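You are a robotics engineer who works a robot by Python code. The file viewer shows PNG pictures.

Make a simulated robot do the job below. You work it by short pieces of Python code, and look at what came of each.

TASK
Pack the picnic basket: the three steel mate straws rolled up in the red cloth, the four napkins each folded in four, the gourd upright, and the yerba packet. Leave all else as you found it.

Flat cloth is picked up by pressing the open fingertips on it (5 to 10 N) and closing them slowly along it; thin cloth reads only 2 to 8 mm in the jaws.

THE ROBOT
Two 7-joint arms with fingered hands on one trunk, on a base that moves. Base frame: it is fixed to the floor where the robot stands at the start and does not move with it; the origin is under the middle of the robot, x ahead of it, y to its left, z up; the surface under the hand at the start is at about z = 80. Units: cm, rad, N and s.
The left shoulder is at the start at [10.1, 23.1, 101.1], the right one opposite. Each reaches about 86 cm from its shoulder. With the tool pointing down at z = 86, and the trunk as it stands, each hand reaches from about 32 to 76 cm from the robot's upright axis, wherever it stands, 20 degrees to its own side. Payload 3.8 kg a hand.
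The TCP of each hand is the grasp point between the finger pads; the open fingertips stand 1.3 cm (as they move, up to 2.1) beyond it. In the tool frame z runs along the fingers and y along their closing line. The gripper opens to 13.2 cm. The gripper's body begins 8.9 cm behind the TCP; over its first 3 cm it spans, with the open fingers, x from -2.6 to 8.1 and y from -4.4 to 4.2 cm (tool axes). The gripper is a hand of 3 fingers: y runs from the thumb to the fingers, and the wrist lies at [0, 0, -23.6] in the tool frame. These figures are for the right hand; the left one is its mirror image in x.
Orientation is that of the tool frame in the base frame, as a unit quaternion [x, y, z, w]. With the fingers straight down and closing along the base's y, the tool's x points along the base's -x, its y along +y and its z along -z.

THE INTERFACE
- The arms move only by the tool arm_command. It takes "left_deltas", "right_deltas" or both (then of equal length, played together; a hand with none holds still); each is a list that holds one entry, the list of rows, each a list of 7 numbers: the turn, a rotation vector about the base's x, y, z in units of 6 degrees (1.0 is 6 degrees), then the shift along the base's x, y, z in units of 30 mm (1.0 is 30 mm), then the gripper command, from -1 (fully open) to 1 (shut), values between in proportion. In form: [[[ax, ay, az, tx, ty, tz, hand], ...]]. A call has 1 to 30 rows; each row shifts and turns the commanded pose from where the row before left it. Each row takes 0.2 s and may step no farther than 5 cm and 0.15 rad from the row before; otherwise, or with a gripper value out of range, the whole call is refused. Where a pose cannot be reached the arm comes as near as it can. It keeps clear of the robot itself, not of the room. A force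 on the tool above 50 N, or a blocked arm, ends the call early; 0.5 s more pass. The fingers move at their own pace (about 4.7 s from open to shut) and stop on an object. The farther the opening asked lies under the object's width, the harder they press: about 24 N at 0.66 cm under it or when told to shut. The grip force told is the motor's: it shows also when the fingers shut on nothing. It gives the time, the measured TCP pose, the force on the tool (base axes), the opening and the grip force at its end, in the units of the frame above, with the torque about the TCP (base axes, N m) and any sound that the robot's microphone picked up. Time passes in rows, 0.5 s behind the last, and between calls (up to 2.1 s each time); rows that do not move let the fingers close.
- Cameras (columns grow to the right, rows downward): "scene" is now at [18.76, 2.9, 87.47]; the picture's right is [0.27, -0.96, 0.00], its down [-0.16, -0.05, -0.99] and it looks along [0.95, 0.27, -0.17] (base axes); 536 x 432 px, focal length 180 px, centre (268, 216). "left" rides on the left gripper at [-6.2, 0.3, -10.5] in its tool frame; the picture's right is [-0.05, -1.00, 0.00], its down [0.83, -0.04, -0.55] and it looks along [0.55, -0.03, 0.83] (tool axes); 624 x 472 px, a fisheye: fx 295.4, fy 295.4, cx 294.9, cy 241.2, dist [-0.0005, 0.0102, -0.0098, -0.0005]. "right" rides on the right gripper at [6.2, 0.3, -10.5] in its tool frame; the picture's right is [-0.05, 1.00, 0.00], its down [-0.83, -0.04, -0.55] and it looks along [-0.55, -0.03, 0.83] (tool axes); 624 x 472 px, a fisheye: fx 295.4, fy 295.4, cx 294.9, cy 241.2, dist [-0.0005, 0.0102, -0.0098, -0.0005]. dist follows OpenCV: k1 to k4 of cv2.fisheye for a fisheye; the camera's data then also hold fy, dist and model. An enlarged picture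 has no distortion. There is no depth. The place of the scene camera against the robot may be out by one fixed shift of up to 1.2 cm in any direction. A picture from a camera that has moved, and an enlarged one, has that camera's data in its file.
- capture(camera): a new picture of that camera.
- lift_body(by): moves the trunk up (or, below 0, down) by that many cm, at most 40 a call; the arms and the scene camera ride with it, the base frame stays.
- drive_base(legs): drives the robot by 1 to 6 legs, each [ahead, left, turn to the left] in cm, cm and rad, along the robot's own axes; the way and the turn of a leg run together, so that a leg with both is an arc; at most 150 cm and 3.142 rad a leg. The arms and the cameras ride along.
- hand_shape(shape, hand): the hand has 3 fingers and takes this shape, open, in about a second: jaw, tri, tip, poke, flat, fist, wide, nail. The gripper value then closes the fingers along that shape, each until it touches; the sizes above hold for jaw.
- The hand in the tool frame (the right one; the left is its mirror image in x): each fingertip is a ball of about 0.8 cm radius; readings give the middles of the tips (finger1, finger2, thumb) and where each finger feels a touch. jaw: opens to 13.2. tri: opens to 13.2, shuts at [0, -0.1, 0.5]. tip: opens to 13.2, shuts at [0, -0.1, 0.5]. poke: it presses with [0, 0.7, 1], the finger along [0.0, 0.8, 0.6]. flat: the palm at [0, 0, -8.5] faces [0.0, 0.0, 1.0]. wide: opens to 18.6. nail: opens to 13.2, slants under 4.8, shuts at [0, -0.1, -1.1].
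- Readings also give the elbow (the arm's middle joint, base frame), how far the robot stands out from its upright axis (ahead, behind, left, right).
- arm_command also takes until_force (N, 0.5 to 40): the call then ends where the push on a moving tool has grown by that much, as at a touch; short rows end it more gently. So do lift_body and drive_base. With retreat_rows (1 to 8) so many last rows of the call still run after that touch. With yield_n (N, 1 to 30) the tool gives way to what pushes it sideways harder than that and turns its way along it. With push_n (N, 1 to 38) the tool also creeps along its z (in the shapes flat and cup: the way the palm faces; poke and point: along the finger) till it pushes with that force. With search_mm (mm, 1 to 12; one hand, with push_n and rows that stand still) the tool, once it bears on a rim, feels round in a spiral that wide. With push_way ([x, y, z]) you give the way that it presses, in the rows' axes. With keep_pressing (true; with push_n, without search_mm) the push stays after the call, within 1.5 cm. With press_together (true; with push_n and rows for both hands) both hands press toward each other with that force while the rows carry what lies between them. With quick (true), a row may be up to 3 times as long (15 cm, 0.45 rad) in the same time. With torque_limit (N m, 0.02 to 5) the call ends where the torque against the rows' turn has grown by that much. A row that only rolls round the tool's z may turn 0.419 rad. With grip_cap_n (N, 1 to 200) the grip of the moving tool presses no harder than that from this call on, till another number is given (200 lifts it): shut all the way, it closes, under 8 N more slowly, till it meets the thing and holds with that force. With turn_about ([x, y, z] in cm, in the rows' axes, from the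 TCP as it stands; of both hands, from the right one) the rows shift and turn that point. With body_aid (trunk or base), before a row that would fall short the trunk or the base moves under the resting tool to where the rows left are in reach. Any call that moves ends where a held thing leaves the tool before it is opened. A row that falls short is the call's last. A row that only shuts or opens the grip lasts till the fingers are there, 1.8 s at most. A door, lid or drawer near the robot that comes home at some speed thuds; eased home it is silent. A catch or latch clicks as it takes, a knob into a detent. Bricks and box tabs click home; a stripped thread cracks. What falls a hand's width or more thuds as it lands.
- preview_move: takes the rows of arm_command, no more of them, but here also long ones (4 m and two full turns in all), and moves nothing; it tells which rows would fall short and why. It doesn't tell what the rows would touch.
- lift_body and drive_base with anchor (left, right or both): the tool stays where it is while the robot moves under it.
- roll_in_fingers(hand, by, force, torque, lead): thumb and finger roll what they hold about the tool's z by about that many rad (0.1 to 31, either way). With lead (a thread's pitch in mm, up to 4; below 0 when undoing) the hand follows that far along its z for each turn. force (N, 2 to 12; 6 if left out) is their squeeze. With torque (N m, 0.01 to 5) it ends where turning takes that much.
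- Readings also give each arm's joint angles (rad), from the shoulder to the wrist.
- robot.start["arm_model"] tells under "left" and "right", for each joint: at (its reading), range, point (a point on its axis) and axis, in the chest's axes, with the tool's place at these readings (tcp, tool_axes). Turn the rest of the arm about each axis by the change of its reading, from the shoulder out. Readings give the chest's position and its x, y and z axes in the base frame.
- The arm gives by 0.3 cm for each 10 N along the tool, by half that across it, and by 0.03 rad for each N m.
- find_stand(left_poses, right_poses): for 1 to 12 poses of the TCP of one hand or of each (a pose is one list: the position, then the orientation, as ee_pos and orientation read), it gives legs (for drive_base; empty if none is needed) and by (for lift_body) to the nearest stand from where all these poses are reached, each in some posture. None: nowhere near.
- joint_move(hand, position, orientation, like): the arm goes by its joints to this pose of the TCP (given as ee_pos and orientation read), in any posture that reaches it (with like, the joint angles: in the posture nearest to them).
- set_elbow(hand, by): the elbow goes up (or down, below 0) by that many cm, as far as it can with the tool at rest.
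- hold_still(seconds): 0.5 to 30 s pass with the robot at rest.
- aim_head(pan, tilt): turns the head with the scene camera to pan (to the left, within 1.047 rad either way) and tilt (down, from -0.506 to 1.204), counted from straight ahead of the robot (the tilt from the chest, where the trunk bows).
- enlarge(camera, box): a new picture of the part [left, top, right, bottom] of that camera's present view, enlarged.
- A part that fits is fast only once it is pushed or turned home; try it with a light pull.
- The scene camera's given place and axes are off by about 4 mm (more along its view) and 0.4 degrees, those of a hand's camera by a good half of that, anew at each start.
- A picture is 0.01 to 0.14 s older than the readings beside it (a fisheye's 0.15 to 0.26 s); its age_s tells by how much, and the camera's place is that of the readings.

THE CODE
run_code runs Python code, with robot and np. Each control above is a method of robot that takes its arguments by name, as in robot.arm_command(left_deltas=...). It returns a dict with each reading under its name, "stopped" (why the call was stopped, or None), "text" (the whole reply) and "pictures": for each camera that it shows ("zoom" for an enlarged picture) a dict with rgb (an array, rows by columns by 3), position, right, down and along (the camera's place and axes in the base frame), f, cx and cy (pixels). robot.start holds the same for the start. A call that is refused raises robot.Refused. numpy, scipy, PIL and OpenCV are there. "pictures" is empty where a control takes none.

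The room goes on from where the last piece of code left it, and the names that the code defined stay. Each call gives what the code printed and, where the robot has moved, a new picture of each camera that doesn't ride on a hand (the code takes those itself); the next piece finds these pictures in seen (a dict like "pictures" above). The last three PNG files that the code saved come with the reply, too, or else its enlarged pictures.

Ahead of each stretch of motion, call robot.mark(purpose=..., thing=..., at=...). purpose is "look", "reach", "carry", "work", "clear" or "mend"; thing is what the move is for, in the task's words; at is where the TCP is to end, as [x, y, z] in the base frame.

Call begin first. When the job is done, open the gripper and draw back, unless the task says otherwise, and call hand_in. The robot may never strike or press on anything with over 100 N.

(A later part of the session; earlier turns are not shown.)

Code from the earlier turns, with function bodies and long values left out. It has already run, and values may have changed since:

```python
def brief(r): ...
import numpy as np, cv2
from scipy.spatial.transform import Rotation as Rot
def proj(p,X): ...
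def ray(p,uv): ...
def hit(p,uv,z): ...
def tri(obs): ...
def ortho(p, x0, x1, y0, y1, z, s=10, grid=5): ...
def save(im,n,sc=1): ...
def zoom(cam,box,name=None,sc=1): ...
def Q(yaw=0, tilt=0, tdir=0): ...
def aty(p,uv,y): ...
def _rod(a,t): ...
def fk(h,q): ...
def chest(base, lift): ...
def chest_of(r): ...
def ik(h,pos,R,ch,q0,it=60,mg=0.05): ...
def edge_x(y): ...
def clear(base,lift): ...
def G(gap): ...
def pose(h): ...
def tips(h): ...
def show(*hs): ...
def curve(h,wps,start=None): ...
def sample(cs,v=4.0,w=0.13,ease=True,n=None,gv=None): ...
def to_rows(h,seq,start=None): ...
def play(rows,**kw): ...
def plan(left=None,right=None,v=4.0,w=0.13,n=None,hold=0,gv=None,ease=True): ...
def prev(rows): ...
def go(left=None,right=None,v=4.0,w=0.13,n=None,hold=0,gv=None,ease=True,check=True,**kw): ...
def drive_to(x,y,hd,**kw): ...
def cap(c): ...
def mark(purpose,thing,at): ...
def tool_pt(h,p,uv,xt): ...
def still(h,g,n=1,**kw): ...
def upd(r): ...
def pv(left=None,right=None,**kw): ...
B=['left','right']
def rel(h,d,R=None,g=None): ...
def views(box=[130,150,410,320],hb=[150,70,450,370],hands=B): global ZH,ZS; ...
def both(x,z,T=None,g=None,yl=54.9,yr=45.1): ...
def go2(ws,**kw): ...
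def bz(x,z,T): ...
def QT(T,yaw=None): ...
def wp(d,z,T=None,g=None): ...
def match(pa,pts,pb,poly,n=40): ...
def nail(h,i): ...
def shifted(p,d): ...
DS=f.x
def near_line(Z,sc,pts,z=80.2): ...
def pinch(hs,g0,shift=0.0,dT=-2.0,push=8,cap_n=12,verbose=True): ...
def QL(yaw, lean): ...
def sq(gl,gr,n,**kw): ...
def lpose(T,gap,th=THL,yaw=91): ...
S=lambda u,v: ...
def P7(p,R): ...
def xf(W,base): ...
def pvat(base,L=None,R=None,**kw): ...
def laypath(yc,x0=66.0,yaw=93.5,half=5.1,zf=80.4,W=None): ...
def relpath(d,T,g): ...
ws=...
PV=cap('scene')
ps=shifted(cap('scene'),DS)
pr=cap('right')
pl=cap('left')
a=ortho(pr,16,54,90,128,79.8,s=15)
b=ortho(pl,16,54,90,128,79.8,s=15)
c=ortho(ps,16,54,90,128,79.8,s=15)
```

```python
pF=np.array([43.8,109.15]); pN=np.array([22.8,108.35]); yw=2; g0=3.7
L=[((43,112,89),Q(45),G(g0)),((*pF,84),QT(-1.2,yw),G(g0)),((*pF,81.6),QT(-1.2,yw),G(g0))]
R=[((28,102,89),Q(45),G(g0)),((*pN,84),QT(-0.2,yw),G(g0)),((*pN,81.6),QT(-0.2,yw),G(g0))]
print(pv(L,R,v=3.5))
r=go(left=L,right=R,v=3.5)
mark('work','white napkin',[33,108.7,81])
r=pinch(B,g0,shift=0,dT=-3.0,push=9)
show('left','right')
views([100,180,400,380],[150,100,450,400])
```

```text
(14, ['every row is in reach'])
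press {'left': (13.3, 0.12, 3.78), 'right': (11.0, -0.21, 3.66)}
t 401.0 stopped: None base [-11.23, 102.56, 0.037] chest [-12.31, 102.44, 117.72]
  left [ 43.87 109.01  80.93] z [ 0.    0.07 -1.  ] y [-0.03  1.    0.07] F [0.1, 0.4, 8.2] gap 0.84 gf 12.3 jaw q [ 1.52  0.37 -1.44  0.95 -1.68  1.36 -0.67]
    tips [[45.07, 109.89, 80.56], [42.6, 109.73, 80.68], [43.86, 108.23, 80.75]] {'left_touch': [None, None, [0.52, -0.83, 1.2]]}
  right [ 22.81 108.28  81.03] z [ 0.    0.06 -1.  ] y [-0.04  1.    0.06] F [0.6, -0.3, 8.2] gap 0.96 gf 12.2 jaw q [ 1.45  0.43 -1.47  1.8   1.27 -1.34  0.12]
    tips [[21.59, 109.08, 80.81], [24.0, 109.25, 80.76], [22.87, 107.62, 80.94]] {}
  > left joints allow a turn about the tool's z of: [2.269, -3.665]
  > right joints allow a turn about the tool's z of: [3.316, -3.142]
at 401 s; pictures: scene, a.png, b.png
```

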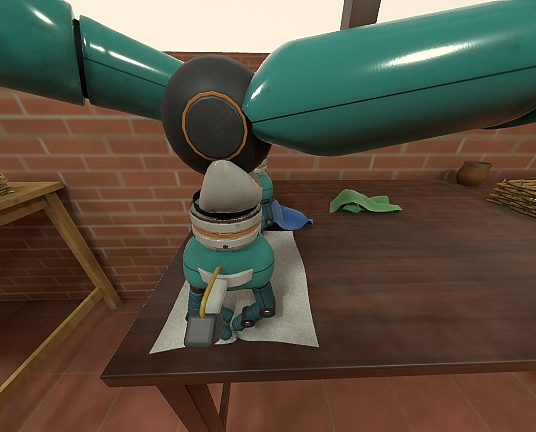

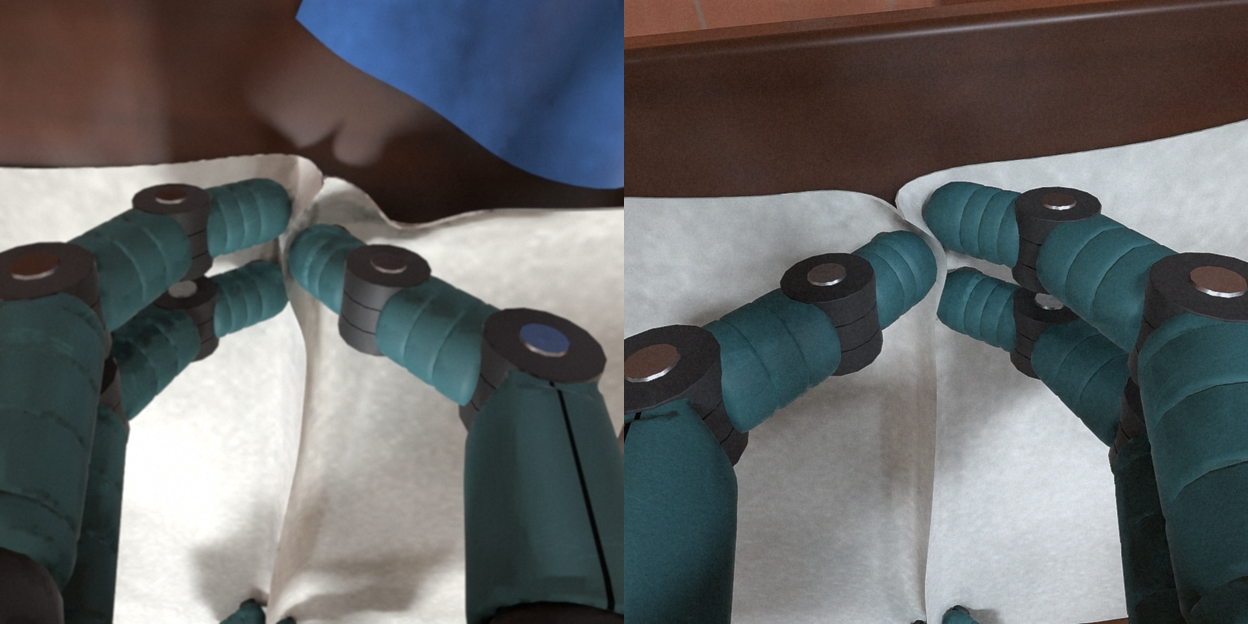

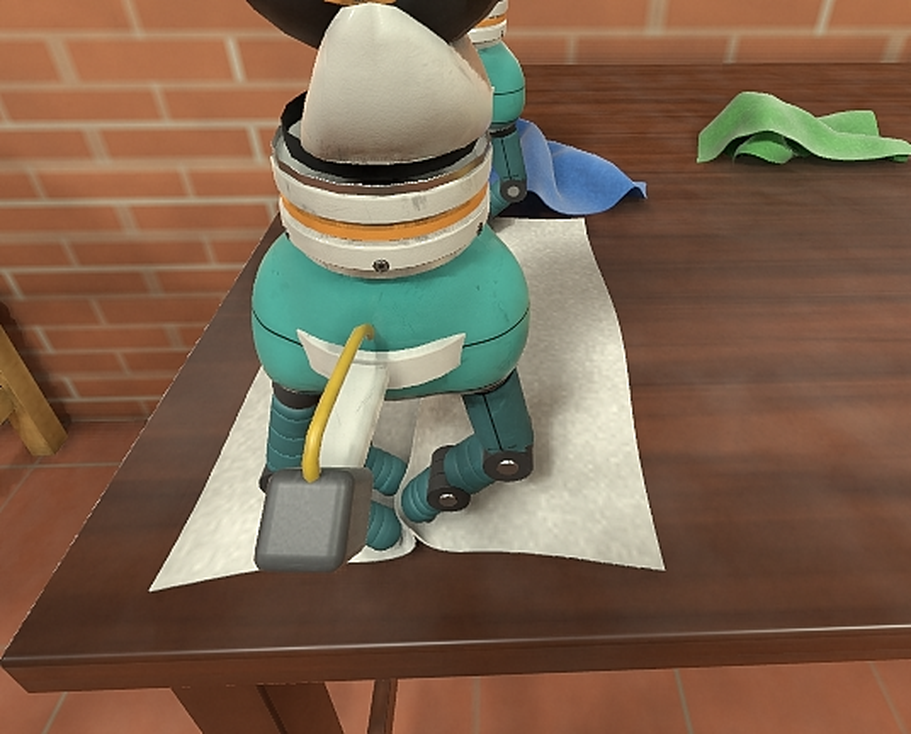

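```python
L=[((43.95,108.3,85),QT(-3,2),1),((44.1,103.5,91),QT(-1,2),1),((44.2,98.5,93.6),QT(0,2),1)]
R=[((22.8,107.6,85),QT(-2,2),1),((22.9,102.8,91),QT(-1,2),1),((23.1,97.8,93.6),QT(0,2),1)]
r=go(left=L,right=R,v=2.2)
show('left','right')
views([180,150,420,360],[150,100,450,400])
```

```text
t 403.5 stopped: None base [-11.22, 102.56, 0.037] chest [-12.25, 102.47, 117.7]
  left [44.18 98.56 93.26] z [-0.    0.01 -1.  ] y [-0.04  1.    0.01] F [-0.1, 0.1, 0.2] gap 0.59 gf 12.2 jaw q [ 1.75  0.18 -1.33  0.74 -1.55  1.53 -0.67]
    tips [[45.36, 99.42, 92.83], [42.97, 99.37, 92.89], [44.25, 97.83, 93.16]] {}
  right [23.14 97.84 93.31] z [-0. -0. -1.] y [-0.03  1.   -0.  ] F [0.6, 0.2, 0.2] gap 0.15 gf 11.7 jaw q [ 1.56  0.79 -1.28  2.11  1.53 -1.53  0.07]
    tips [[21.91, 98.32, 92.95], [24.32, 98.47, 92.92], [23.17, 97.27, 93.12]] {}
  > left joints allow a turn about the tool's z of: [2.269, -3.665]
  > right joints allow a turn about the tool's z of: [2.967, -2.967]
at 404 s; pictures: scene, a.png, b.png
```

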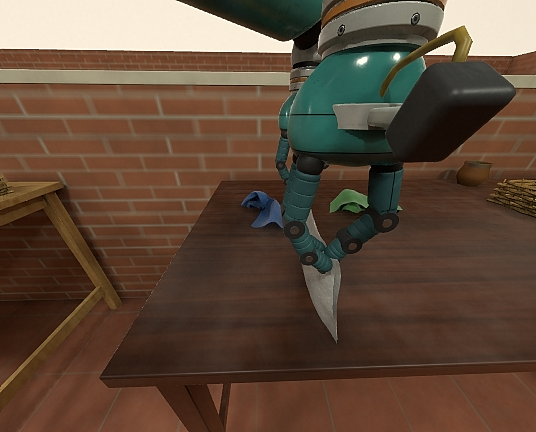

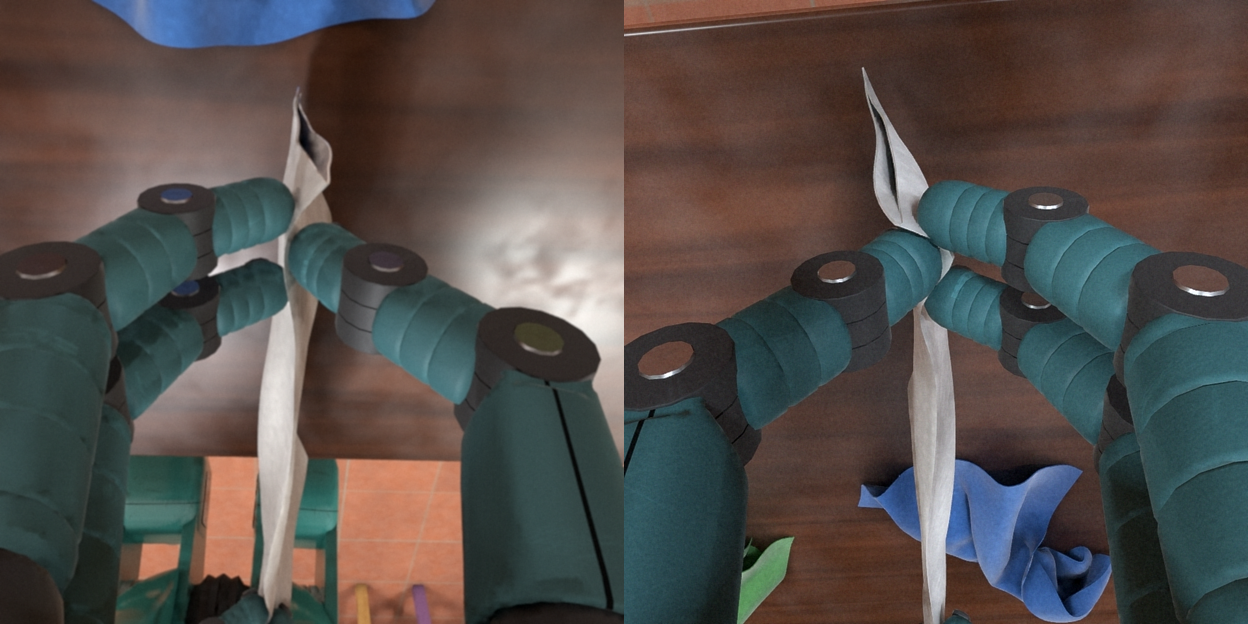

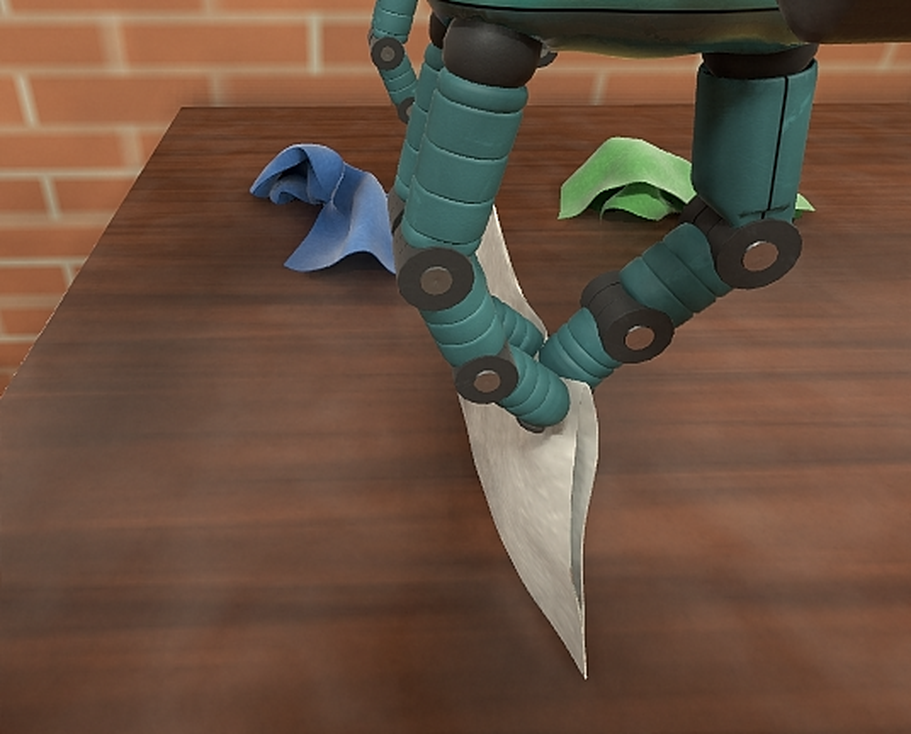

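```python
W=[(2.8,91.6,2),(6.5,88.8,8),(10.5,85.6,16),(13.5,83.1,22),(14.8,82.0,24)]
L=[((44.15-0.035*d,98.55+d,z),QT(T,2),1) for d,z,T in W]; R=[((23.15-0.035*d+0.1,97.8+d,z),QT(T,2),1) for d,z,T in W]
print(pv(L,R,v=1.7))
r=go(left=L,right=R,v=1.7)
mark('reach','white napkin',[33,107,87])
pL,pR=pose('left')[0],pose('right')[0]
r=go(left=[(pL+[0,1.0,0.1],QT(16,2),G(2.2)),(pL+[0,2.4,0.5],QT(10,2),G(3.0))],right=[(pR+[0,1.0,0.1],QT(16,2),G(2.2)),(pR+[0,2.4,0.5],QT(10,2),G(3.0))],n=5)
L=[(pL+[-0.5,2.4,4],QT(0,10),G(3.5)),(pL+[-4.3,1.9,5.5],Q(50),G(3.7)),((33.3,112.6,87),Q(92),G(3.7))]
R=[(pR+[0.2,0.6,4],QT(0,10),G(3.5)),(pR+[3.6,-8.4,5.5],Q(50),G(3.7)),((33.5,101.6,87),Q(92),G(3.7))]
print(pv(L,R,v=3))
r=go(left=L,right=R,v=3)
show('left','right')
ps=shifted(cap('scene'),DS); pr=cap('right'); pl=cap('left')
a=ortho(pr,16,50,95,120,80.0,s=20); b=ortho(pl,16,50,95,120,80.0,s=20); c=ortho(ps,16,50,95,120,80.0,s=20)
save(np.hstack([np.array(b),np.array(a),np.array(c)]),'c.png')
views([150,200,350,370],[110,60,490,420])
```

```text
(12, ['every row is in reach'])
(14, ['every row is in reach'])
t 412.6 stopped: None base [-11.23, 102.56, 0.037] chest [-12.29, 102.44, 117.74]
  left [ 33.29 112.63  87.07] z [-0.  0. -1.] y [-1.   -0.04 -0.  ] F [0.0, 0.2, 0.5] gap 3.5 gf 0.0 jaw q [ 1.46  0.75 -1.32  1.71 -1.7   1.45  1.26]
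    tips [[30.56, 113.72, 86.48], [30.78, 111.39, 86.52], [36.03, 112.72, 86.58]] {}
  right [ 33.53 101.56  87.03] z [-0.  0. -1.] y [-1.   -0.04  0.  ] F [0.2, 0.3, 0.4] gap 3.56 gf 0.1 jaw q [ 1.57  0.61 -1.43  1.61  1.5  -1.38 -1.82]
    tips [[30.86, 100.34, 86.52], [30.92, 102.7, 86.59], [36.24, 101.66, 86.58]] {}
  > left joints allow a turn about the tool's z of: [4.189, -1.745]
  > right joints allow a turn about the tool's z of: [5.061, -1.047]
at 413 s; pictures: scene, c.png, a.png, b.png
```

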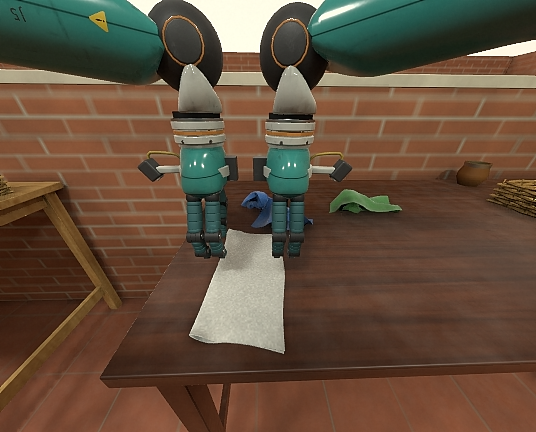

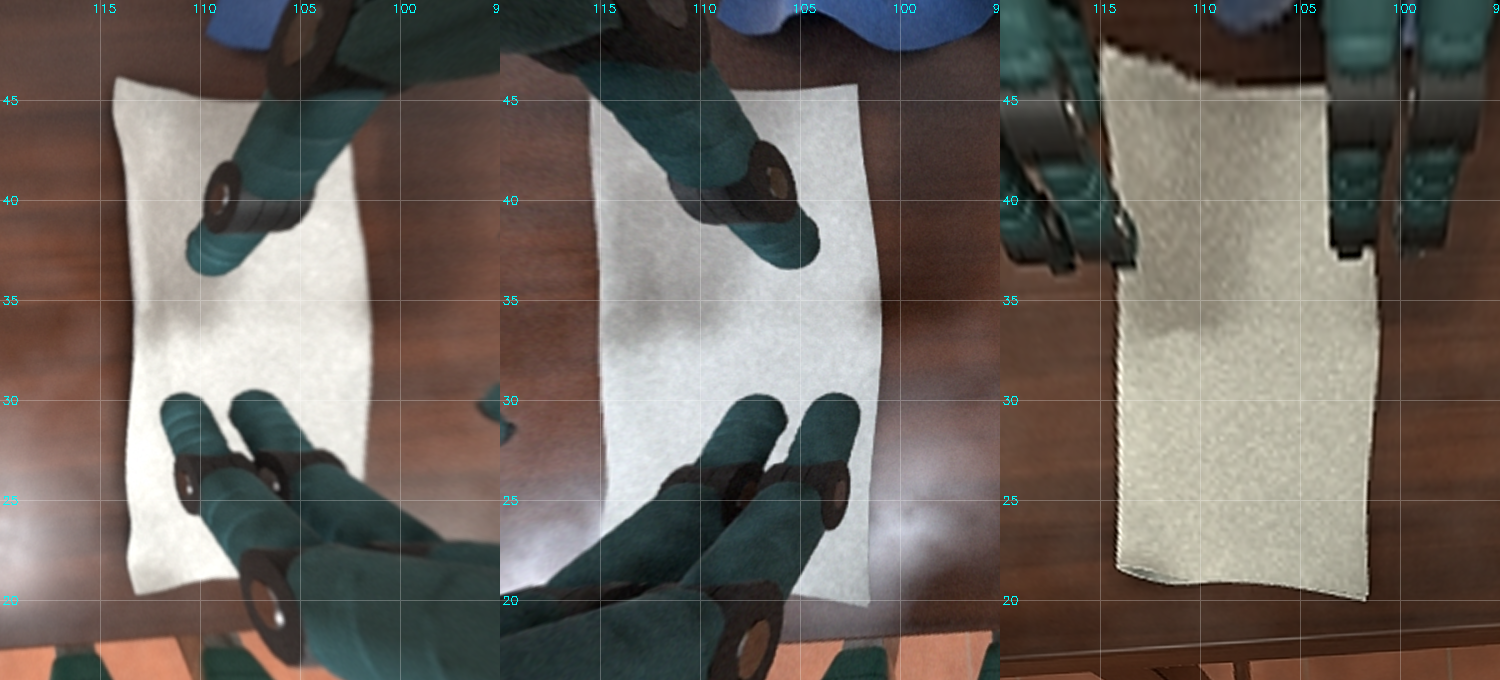

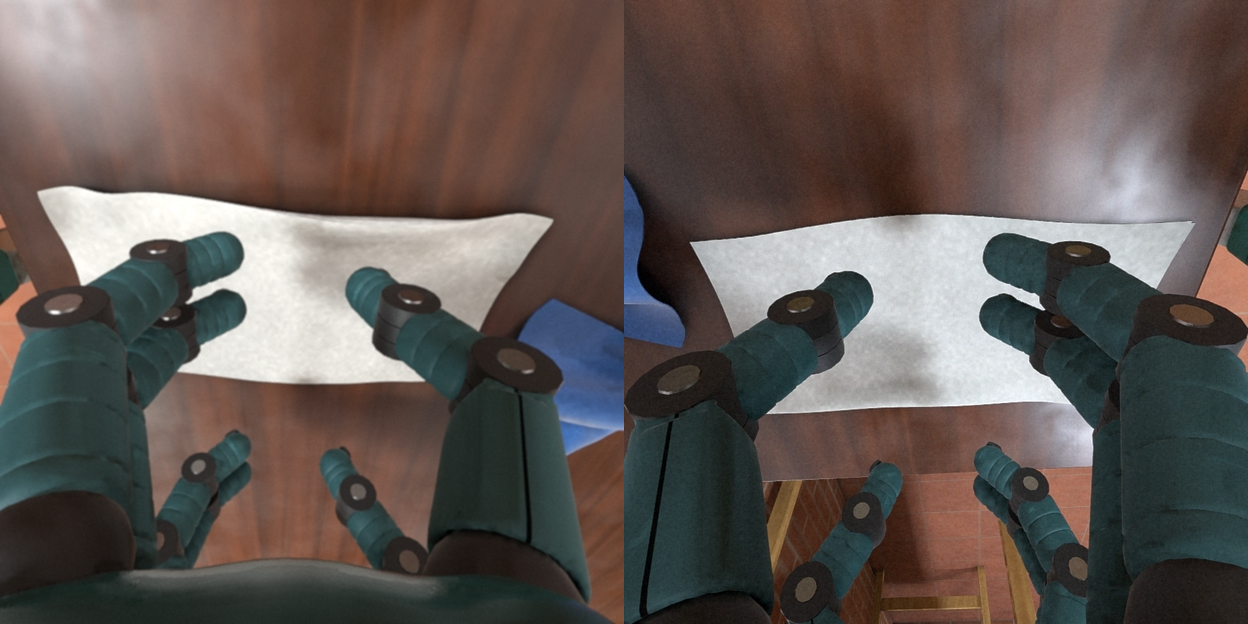

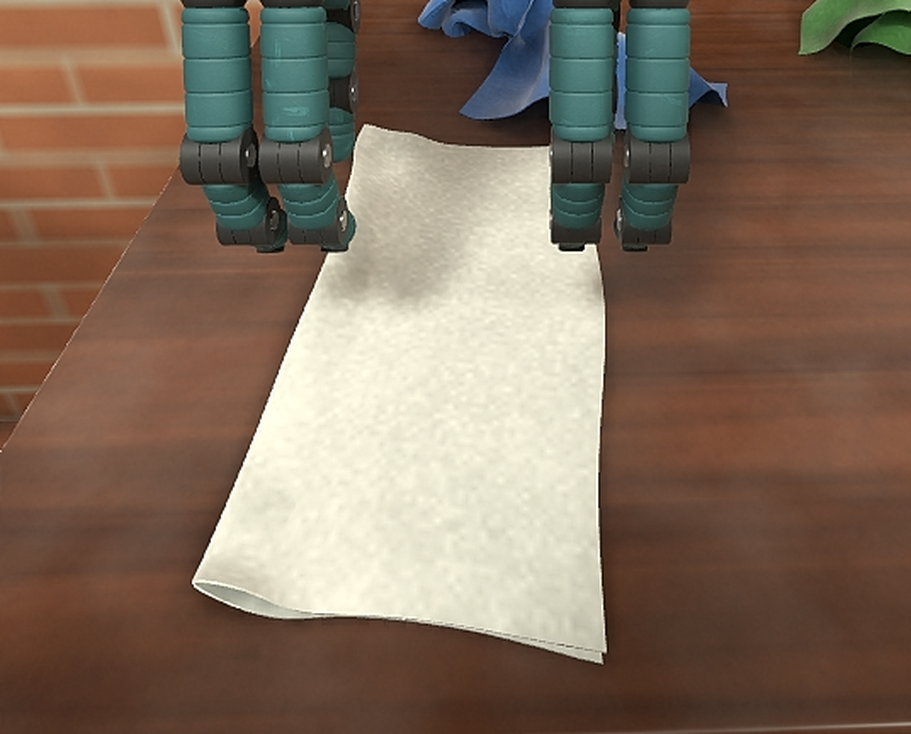

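```python
g0=3.7
L=[((33.05,112.25,81.7),QT(-1.2,89),G(g0))]; R=[((32.85,102.65,81.7),QT(-0.5,89),G(g0))]
print(pv(L,R,v=2))
r=go(left=L,right=R,v=2)
mark('work','white napkin',[33,107.5,81])
r=pinch(B,g0,shift=0,dT=-3.0,push=9)
show('left','right')
views([150,200,350,370],[150,100,450,400])
```

```text
(4, ['every row is in reach'])
press {'left': (10.7, 0.42, 3.72), 'right': (12.0, 0.28, 3.69)}
t 417.5 stopped: None base [-11.23, 102.56, 0.037] chest [-12.35, 102.42, 117.7]
  left [ 33.07 112.17  80.97] z [-0.07 -0.   -1.  ] y [-1.    0.02  0.07] F [-0.3, -0.1, 8.9] gap 1.21 gf 11.8 jaw q [ 1.38  0.67 -1.36  1.57 -1.72  1.39  1.13]
    tips [[31.95, 113.34, 80.66], [32.04, 110.99, 80.64], [33.87, 112.17, 80.77]] {}
  right [ 32.88 102.76  81.07] z [-0.06  0.   -1.  ] y [-1.    0.02  0.06] F [0.6, 0.4, 9.4] gap 0.99 gf 12.2 jaw q [ 1.49  0.52 -1.48  1.48  1.48 -1.32 -1.81]
    tips [[32.03, 101.54, 80.72], [31.9, 104.05, 80.72], [33.59, 102.69, 80.84]] {}
  > left joints allow a turn about the tool's z of: [4.014, -1.92]
  > right joints allow a turn about the tool's z of: [4.887, -1.047]
at 418 s; pictures: scene, a.png, b.png
```

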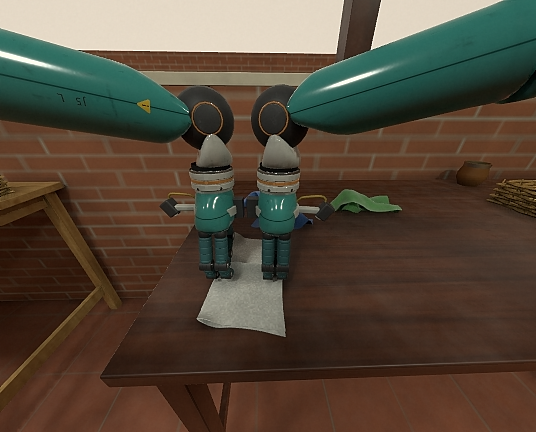

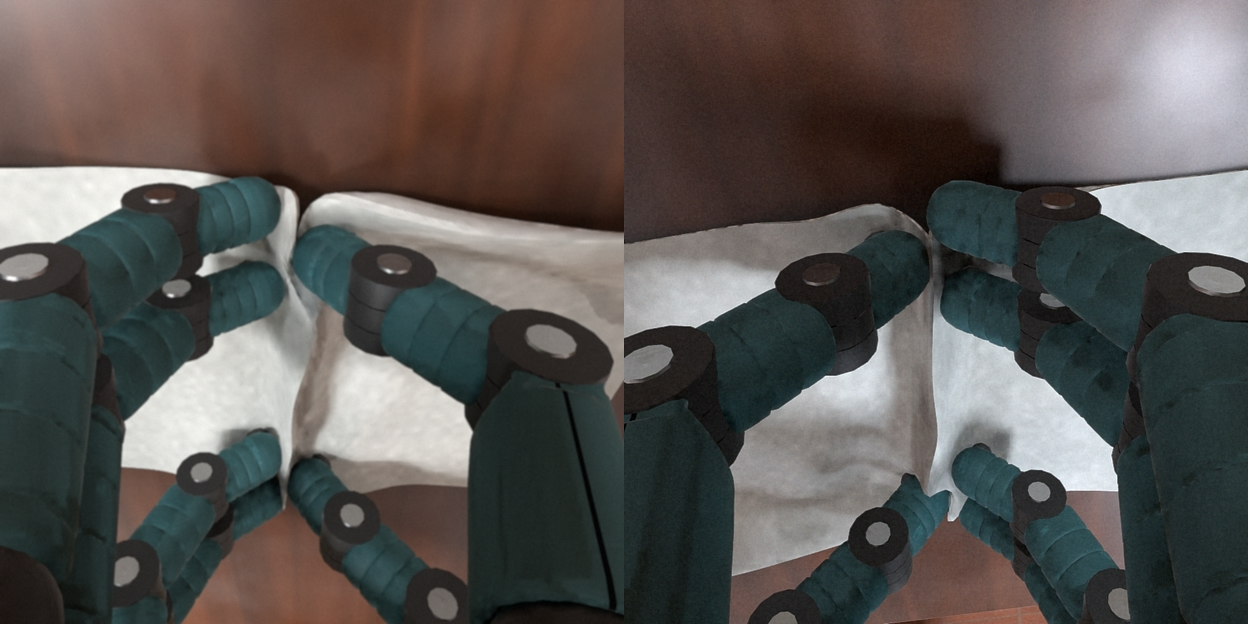

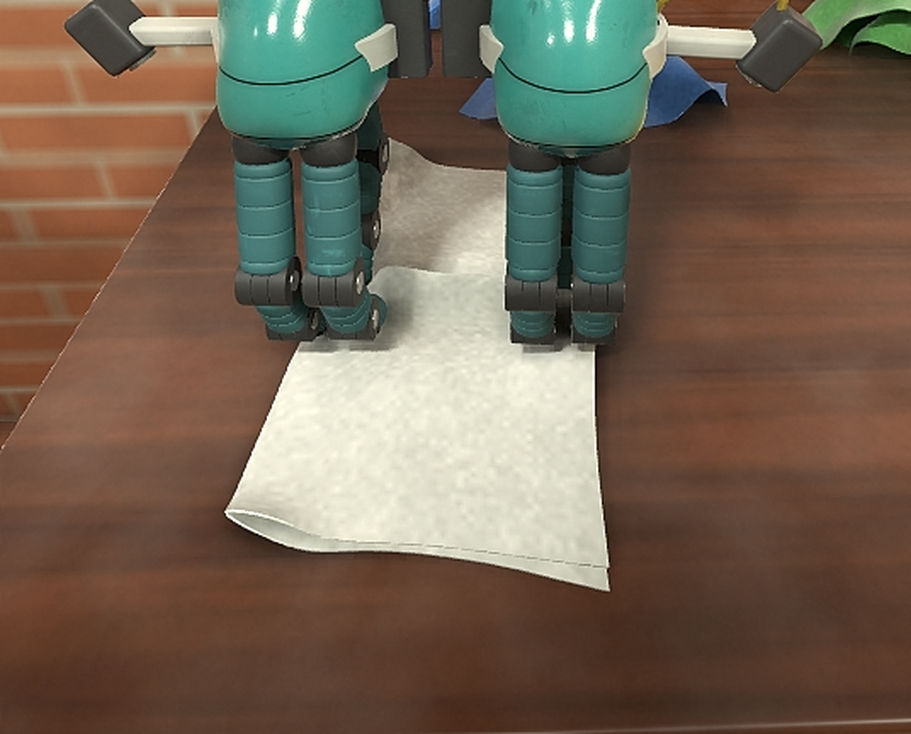

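```python
mark('carry','white napkin',[33,107.5,94])
L=[((33.05,112.25,85),QT(-2,89),1),((33.5,112.3,94.5),Q(90),1)]; R=[((32.9,102.65,85),QT(-2,89),1),((33.5,102.6,94.5),Q(90),1)]
r=go(left=L,right=R,v=1.8)
show('left','right')
views([160,150,360,350],[150,100,450,400])
```

```text
t 419.8 stopped: None base [-11.22, 102.56, 0.037] chest [-12.25, 102.45, 117.72]
  left [ 33.51 112.37  94.18] z [-0. -0. -1.] y [-1.  0.  0.] F [0.3, -0.9, 0.2] gap 0.74 gf 12.2 jaw q [ 1.55  0.79 -1.24  1.74 -1.59  1.55  1.23]
    tips [[32.66, 113.54, 93.72], [32.63, 111.17, 93.85], [34.29, 112.4, 93.97]] {}
  right [ 33.46 102.48  94.13] z [-0.01 -0.   -1.  ] y [-1.    0.    0.01] F [0.3, 1.1, 0.1] gap 0.47 gf 12.5 jaw q [ 1.68  0.63 -1.36  1.62  1.62 -1.49 -1.77]
    tips [[32.61, 101.3, 93.7], [32.62, 103.66, 93.62], [34.25, 102.45, 93.9]] {}
  > left joints allow a turn about the tool's z of: [4.189, -1.745]
  > right joints allow a turn about the tool's z of: [4.712, -1.222]
at 421 s; pictures: scene, a.png, b.png
```

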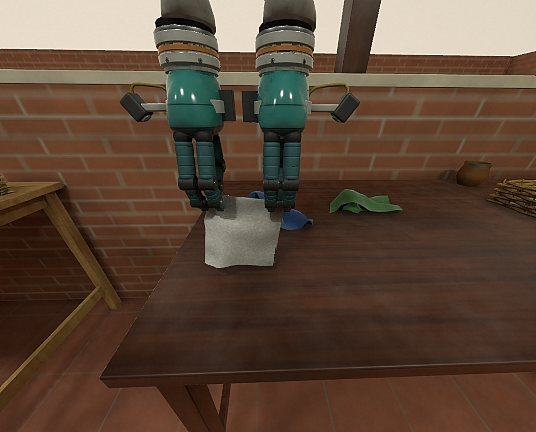

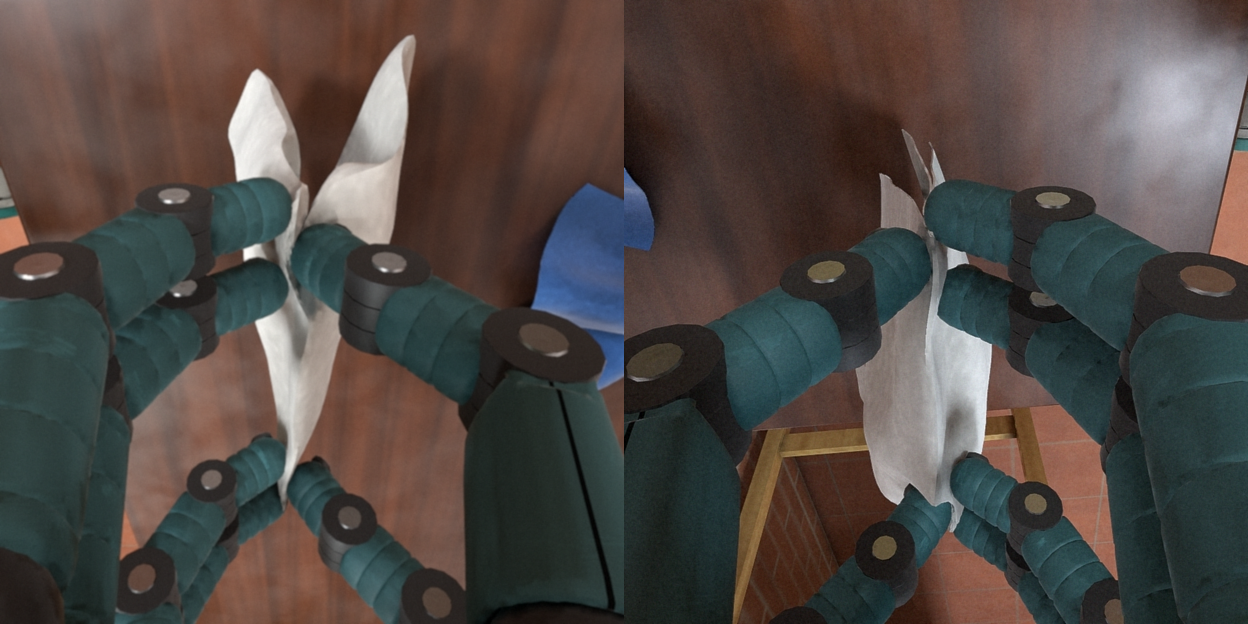

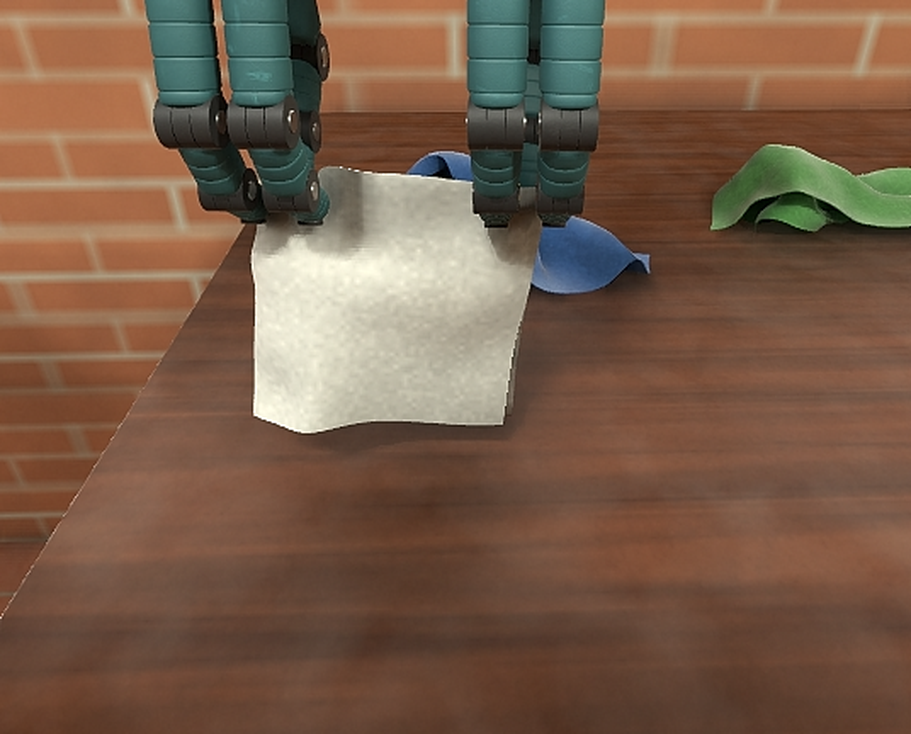

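```python
upd(robot.aim_head(pan=0,tilt=1.1))
PD=cap('scene'); save(PD['rgb'],'a.png',1.8)
print(PD['position'],PD['along'])
for b in [(4,15,0.05),(4.5,0,0.05),(4,8,-0.3),(5,-10,0.05)]:
    try: print(b,clear(b,18))
    except Exception as e: print(e)
```

```text
[  7.26 103.18 100.76] [ 0.54  0.02 -0.84]
(4, 15, 0.05) 13.764942819382707
(4.5, 0, 0.05) 14.134942819382708
(4, 8, -0.3) 12.970983438014557
(5, -10, 0.05) 14.214942819382706
at 422 s; pictures: scene, a.png
```

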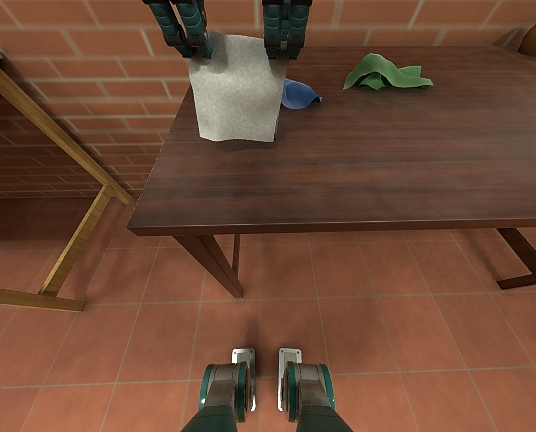

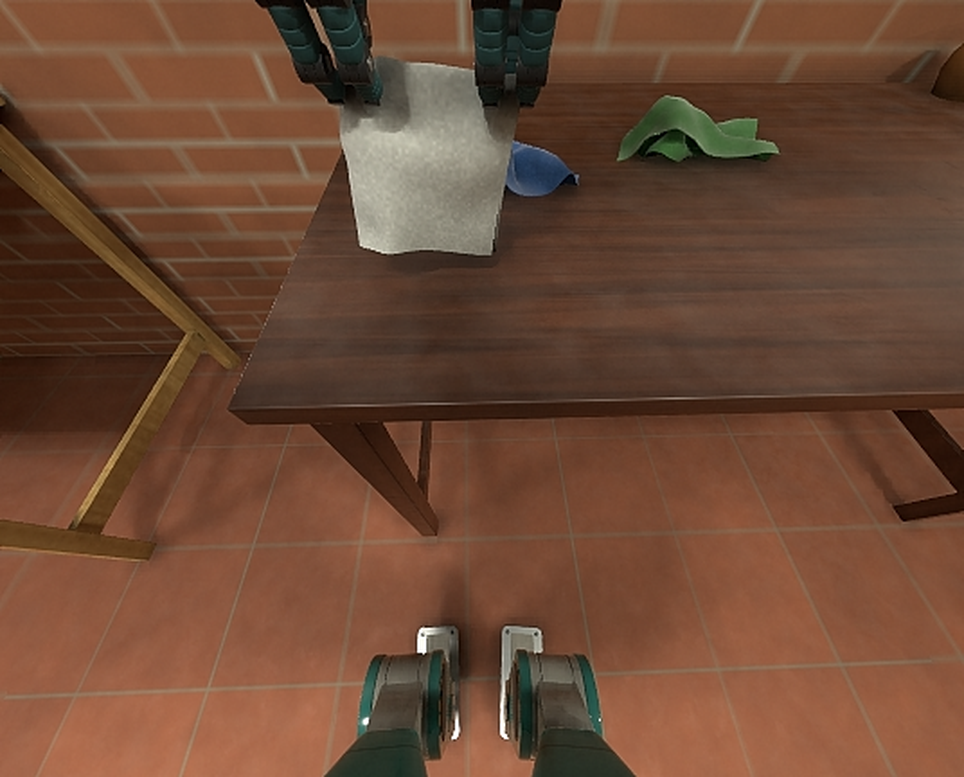

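```python
for nm,uv,z_ in [('toe',(438,627),3),('toe r',(520,627),3),('ankle out',(598,700),14),('left leg',(428,535),0),('right leg',(902,519),0),('right leg b',(895,507),0)]:
    print(nm,np.round(hit(PD,(uv[0]/1.8,uv[1]/1.8),z_),1))
def laypath(yc,x0=66.0,yaw=93.5,half=4.85,zf=80.4,W=None,roll=0):
    a=np.radians(yaw-90); u=np.array([np.cos(a),np.sin(a),0]); w=np.array([-np.sin(a),np.cos(a),0])
    c=np.array([x0,yc,zf]); RR=Rot.from_rotvec(u*np.radians(roll))
    L=[(c+u*d+w*half+[0,0,h],RR*QT(T,yaw),1) for d,h,T in W]; R=[(c+u*d-w*half+[0,0,h],RR*QT(T,yaw),1) for d,h,T in W]
    return L,R
W=[(-5,22,0),(-3.5,15.5,0),(0,13.2,12),(-2.5,12.0,20),(-6,9.7,22),(-9.5,6.2,20),(-12.3,2.4,16)]
L,R=laypath(-12.8,x0=68,W=W)
for b in [(4,-2,0.0),(5,-8,0.05),(5,0,-0.15)]:
    N,t=pvat(b,L,R,v=4); print(b,N,[s[:200] for s in t])
```

```text
toe [  0.7 113.8   3. ]
toe r [ 1.5 93.8  3. ]
ankle out [-8.9 79.8 14. ]
left leg [ 21.6 119.4   0. ]
right leg [ 31.2 -19.5   0. ]
right leg b [ 34.6 -19.7   0. ]
(4, -2, 0.0) 15 ['left hand would fall short: row 7, 8 (row 7: the arm is stretched; short by 2.1 cm and 0.017 rad; the last pose is in reach with the trunk moved by -25.0 cm; with body_aid the robot looks for a place ']
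(5, -8, 0.05) 14 ['every row is in reach']
(5, 0, -0.15) 14 ['every row is in reach']
at 422 s; pictures: scene
```

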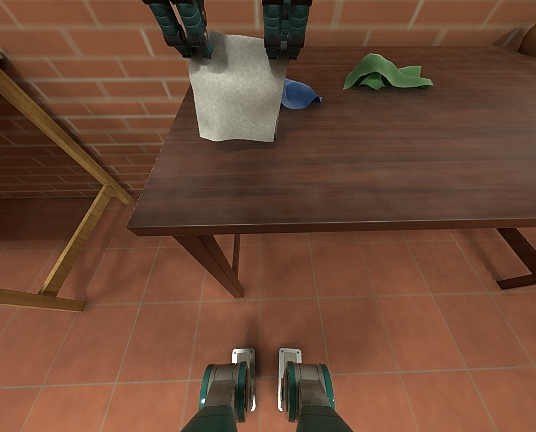

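```python
upd(robot.aim_head(pan=0,tilt=0.5))
mark('carry','white napkin',[63,-13,102.4])
BB=(5,-9,0.05)
r=go(left=xf(L[:1],BB),right=xf(R[:1],BB),v=2.5)
r=drive_to(*BB)
show('left','right')
pr=cap('right'); pl=cap('left')
a=ortho(pr,45,75,-28,2,80.5,s=18); b=ortho(pr,45,75,-28,2,87.3,s=18)
save(np.hstack([np.array(a),np.array(b)]),'c.png')
views([150,120,400,330],[110,40,490,420])
```

```text
t 439.8 stopped: stopped in leg 1: the robot was blocked (the scanner: something stands in the base's way); the commanded pose is now the measured one base [4.64, -6.16, 0.045] chest [3.36, -6.05, 117.7]
  left [ 62.04  -5.38 102.37] z [-0.  0. -1.] y [-1.   -0.06 -0.  ] F [0.1, -0.5, 0.1] gap 0.74 gf 12.4 jaw q [ 1.85  0.27 -1.23  0.68 -1.54  1.67  0.81]
    tips [[61.13, -4.26, 101.91], [61.23, -6.63, 102.03], [62.82, -5.31, 102.16]] {}
  right [ 62.59 -15.08 102.42] z [ 0. -0. -1.] y [-1.   -0.05 -0.  ] F [-0.1, 0.6, 0.1] gap 0.47 gf 11.7 jaw q [ 1.77  0.69 -1.31  1.1   1.69 -1.63 -2.36]
    tips [[61.82, -16.31, 101.98], [61.69, -13.95, 101.9], [63.38, -15.07, 102.2]] {}
  > stops so far: 1
  > stopped in leg 1: the robot was blocked (the scanner: something stands in the base's way); the commanded pose is now the measured one
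at 440 s; pictures: scene, c.png, a.png, b.png
```

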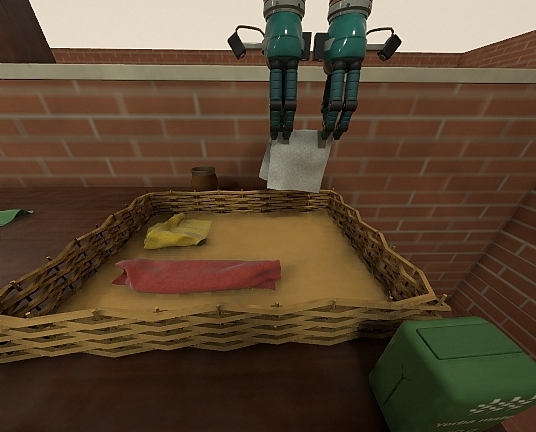

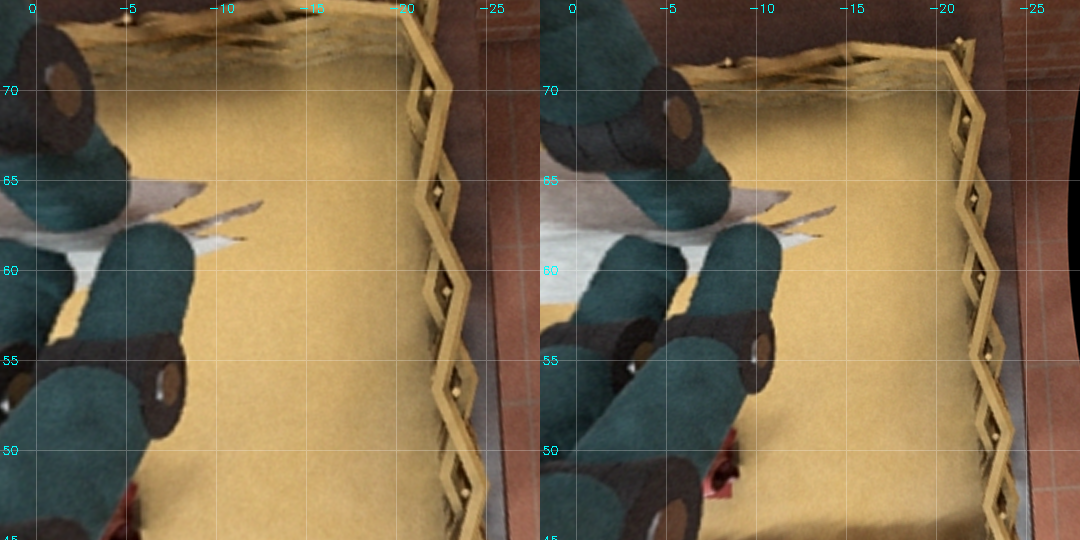

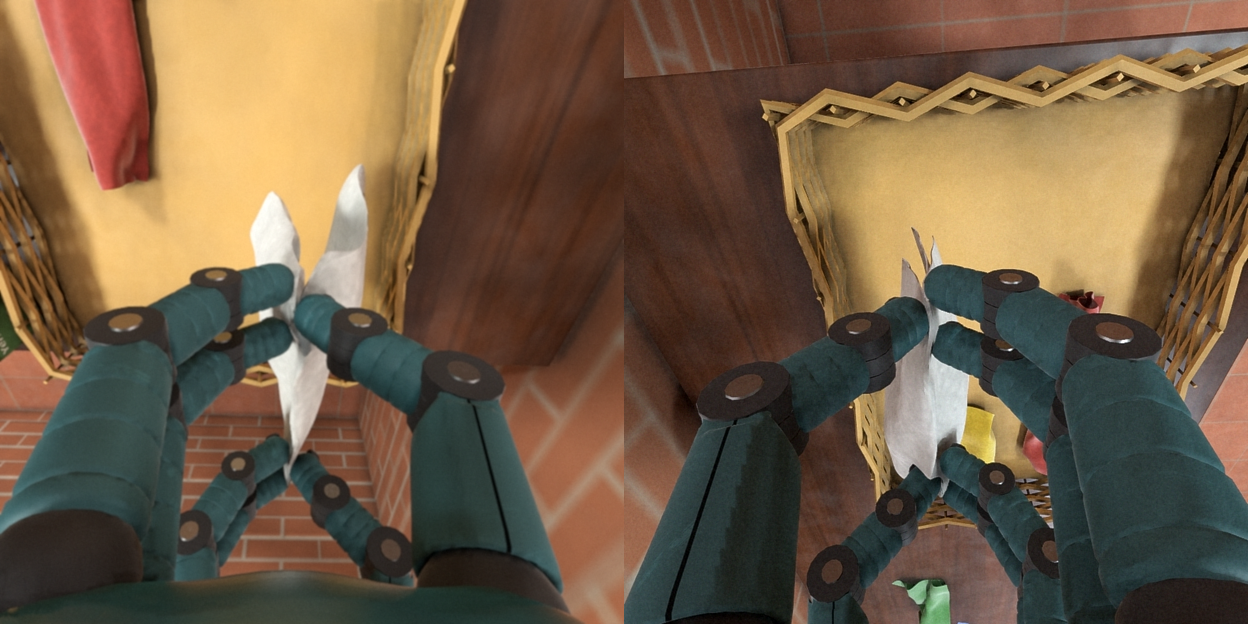

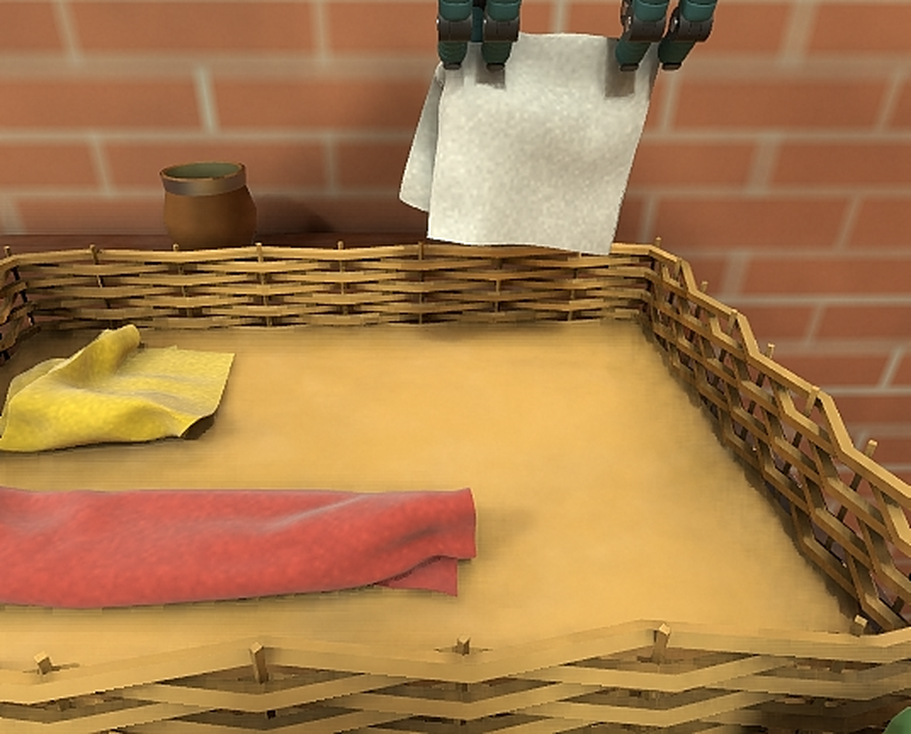

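```python
W=[(-3.2,16.5,4),(0,13.3,14),(-2.5,12.0,20),(-6,9.7,22),(-9.5,6.2,20),(-12.0,2.6,16)]
L,R=laypath(-12.9,x0=68,W=W)
print(pv(L,R,v=1.6))
```

```text
(19, ['every row is in reach'])
at 440 s; pictures: scene
```

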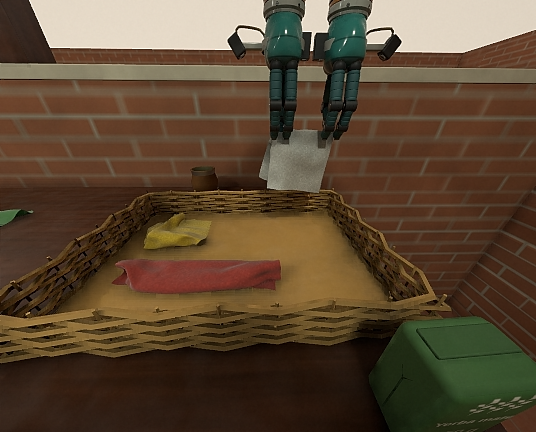

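```python
mark('carry','white napkin',[56,-13.6,83])
W=[(-4.0,16.3,2),(0,13.3,13),(-2.5,12.0,20),(-6,9.7,22),(-9.5,6.2,20),(-12.0,2.6,16)]
L,R=laypath(-12.9,x0=68,W=W)
r=go(left=L[:2],right=R[:2],v=1.8)
ZA={h:zoom(h,[110,40,490,420]) for h in B}; save(np.hstack([ZA[h]['rgb'] for h in B]),'c.png')
r=go(left=L[2:],right=R[2:],v=1.5)
show('left','right')
views([200,170,400,320],[110,40,490,420])
```

```text
t 445.6 stopped: None base [4.64, -6.16, 0.045] chest [3.36, -6.06, 117.68]
  left [55.7  -8.84 83.  ] z [ 0.27  0.02 -0.96] y [-0.96 -0.06 -0.27] F [-0.1, -1.1, 0.6] gap 0.74 gf 12.3 jaw q [ 1.58  0.34 -1.51  1.34 -1.94  1.26  1.43]
    tips [[55.01, -7.73, 82.4], [55.02, -10.09, 82.44], [56.5, -8.76, 83.01]] {}
  right [ 56.23 -18.45  83.05] z [ 0.27  0.02 -0.96] y [-0.96 -0.06 -0.27] F [0.6, 0.7, 1.2] gap 0.47 gf 12.6 jaw q [ 1.44  0.9  -1.49  1.75  1.16 -1.15 -1.89]
    tips [[55.76, -19.66, 82.51], [55.49, -17.31, 82.34], [57.05, -18.43, 83.06]] {}
  > left joints allow a turn about the tool's z of: [4.363, -2.094]
  > right joints allow a turn about the tool's z of: [6.109, -1.222]
  > stops so far: 1
at 446 s; pictures: scene, c.png, a.png, b.png
```

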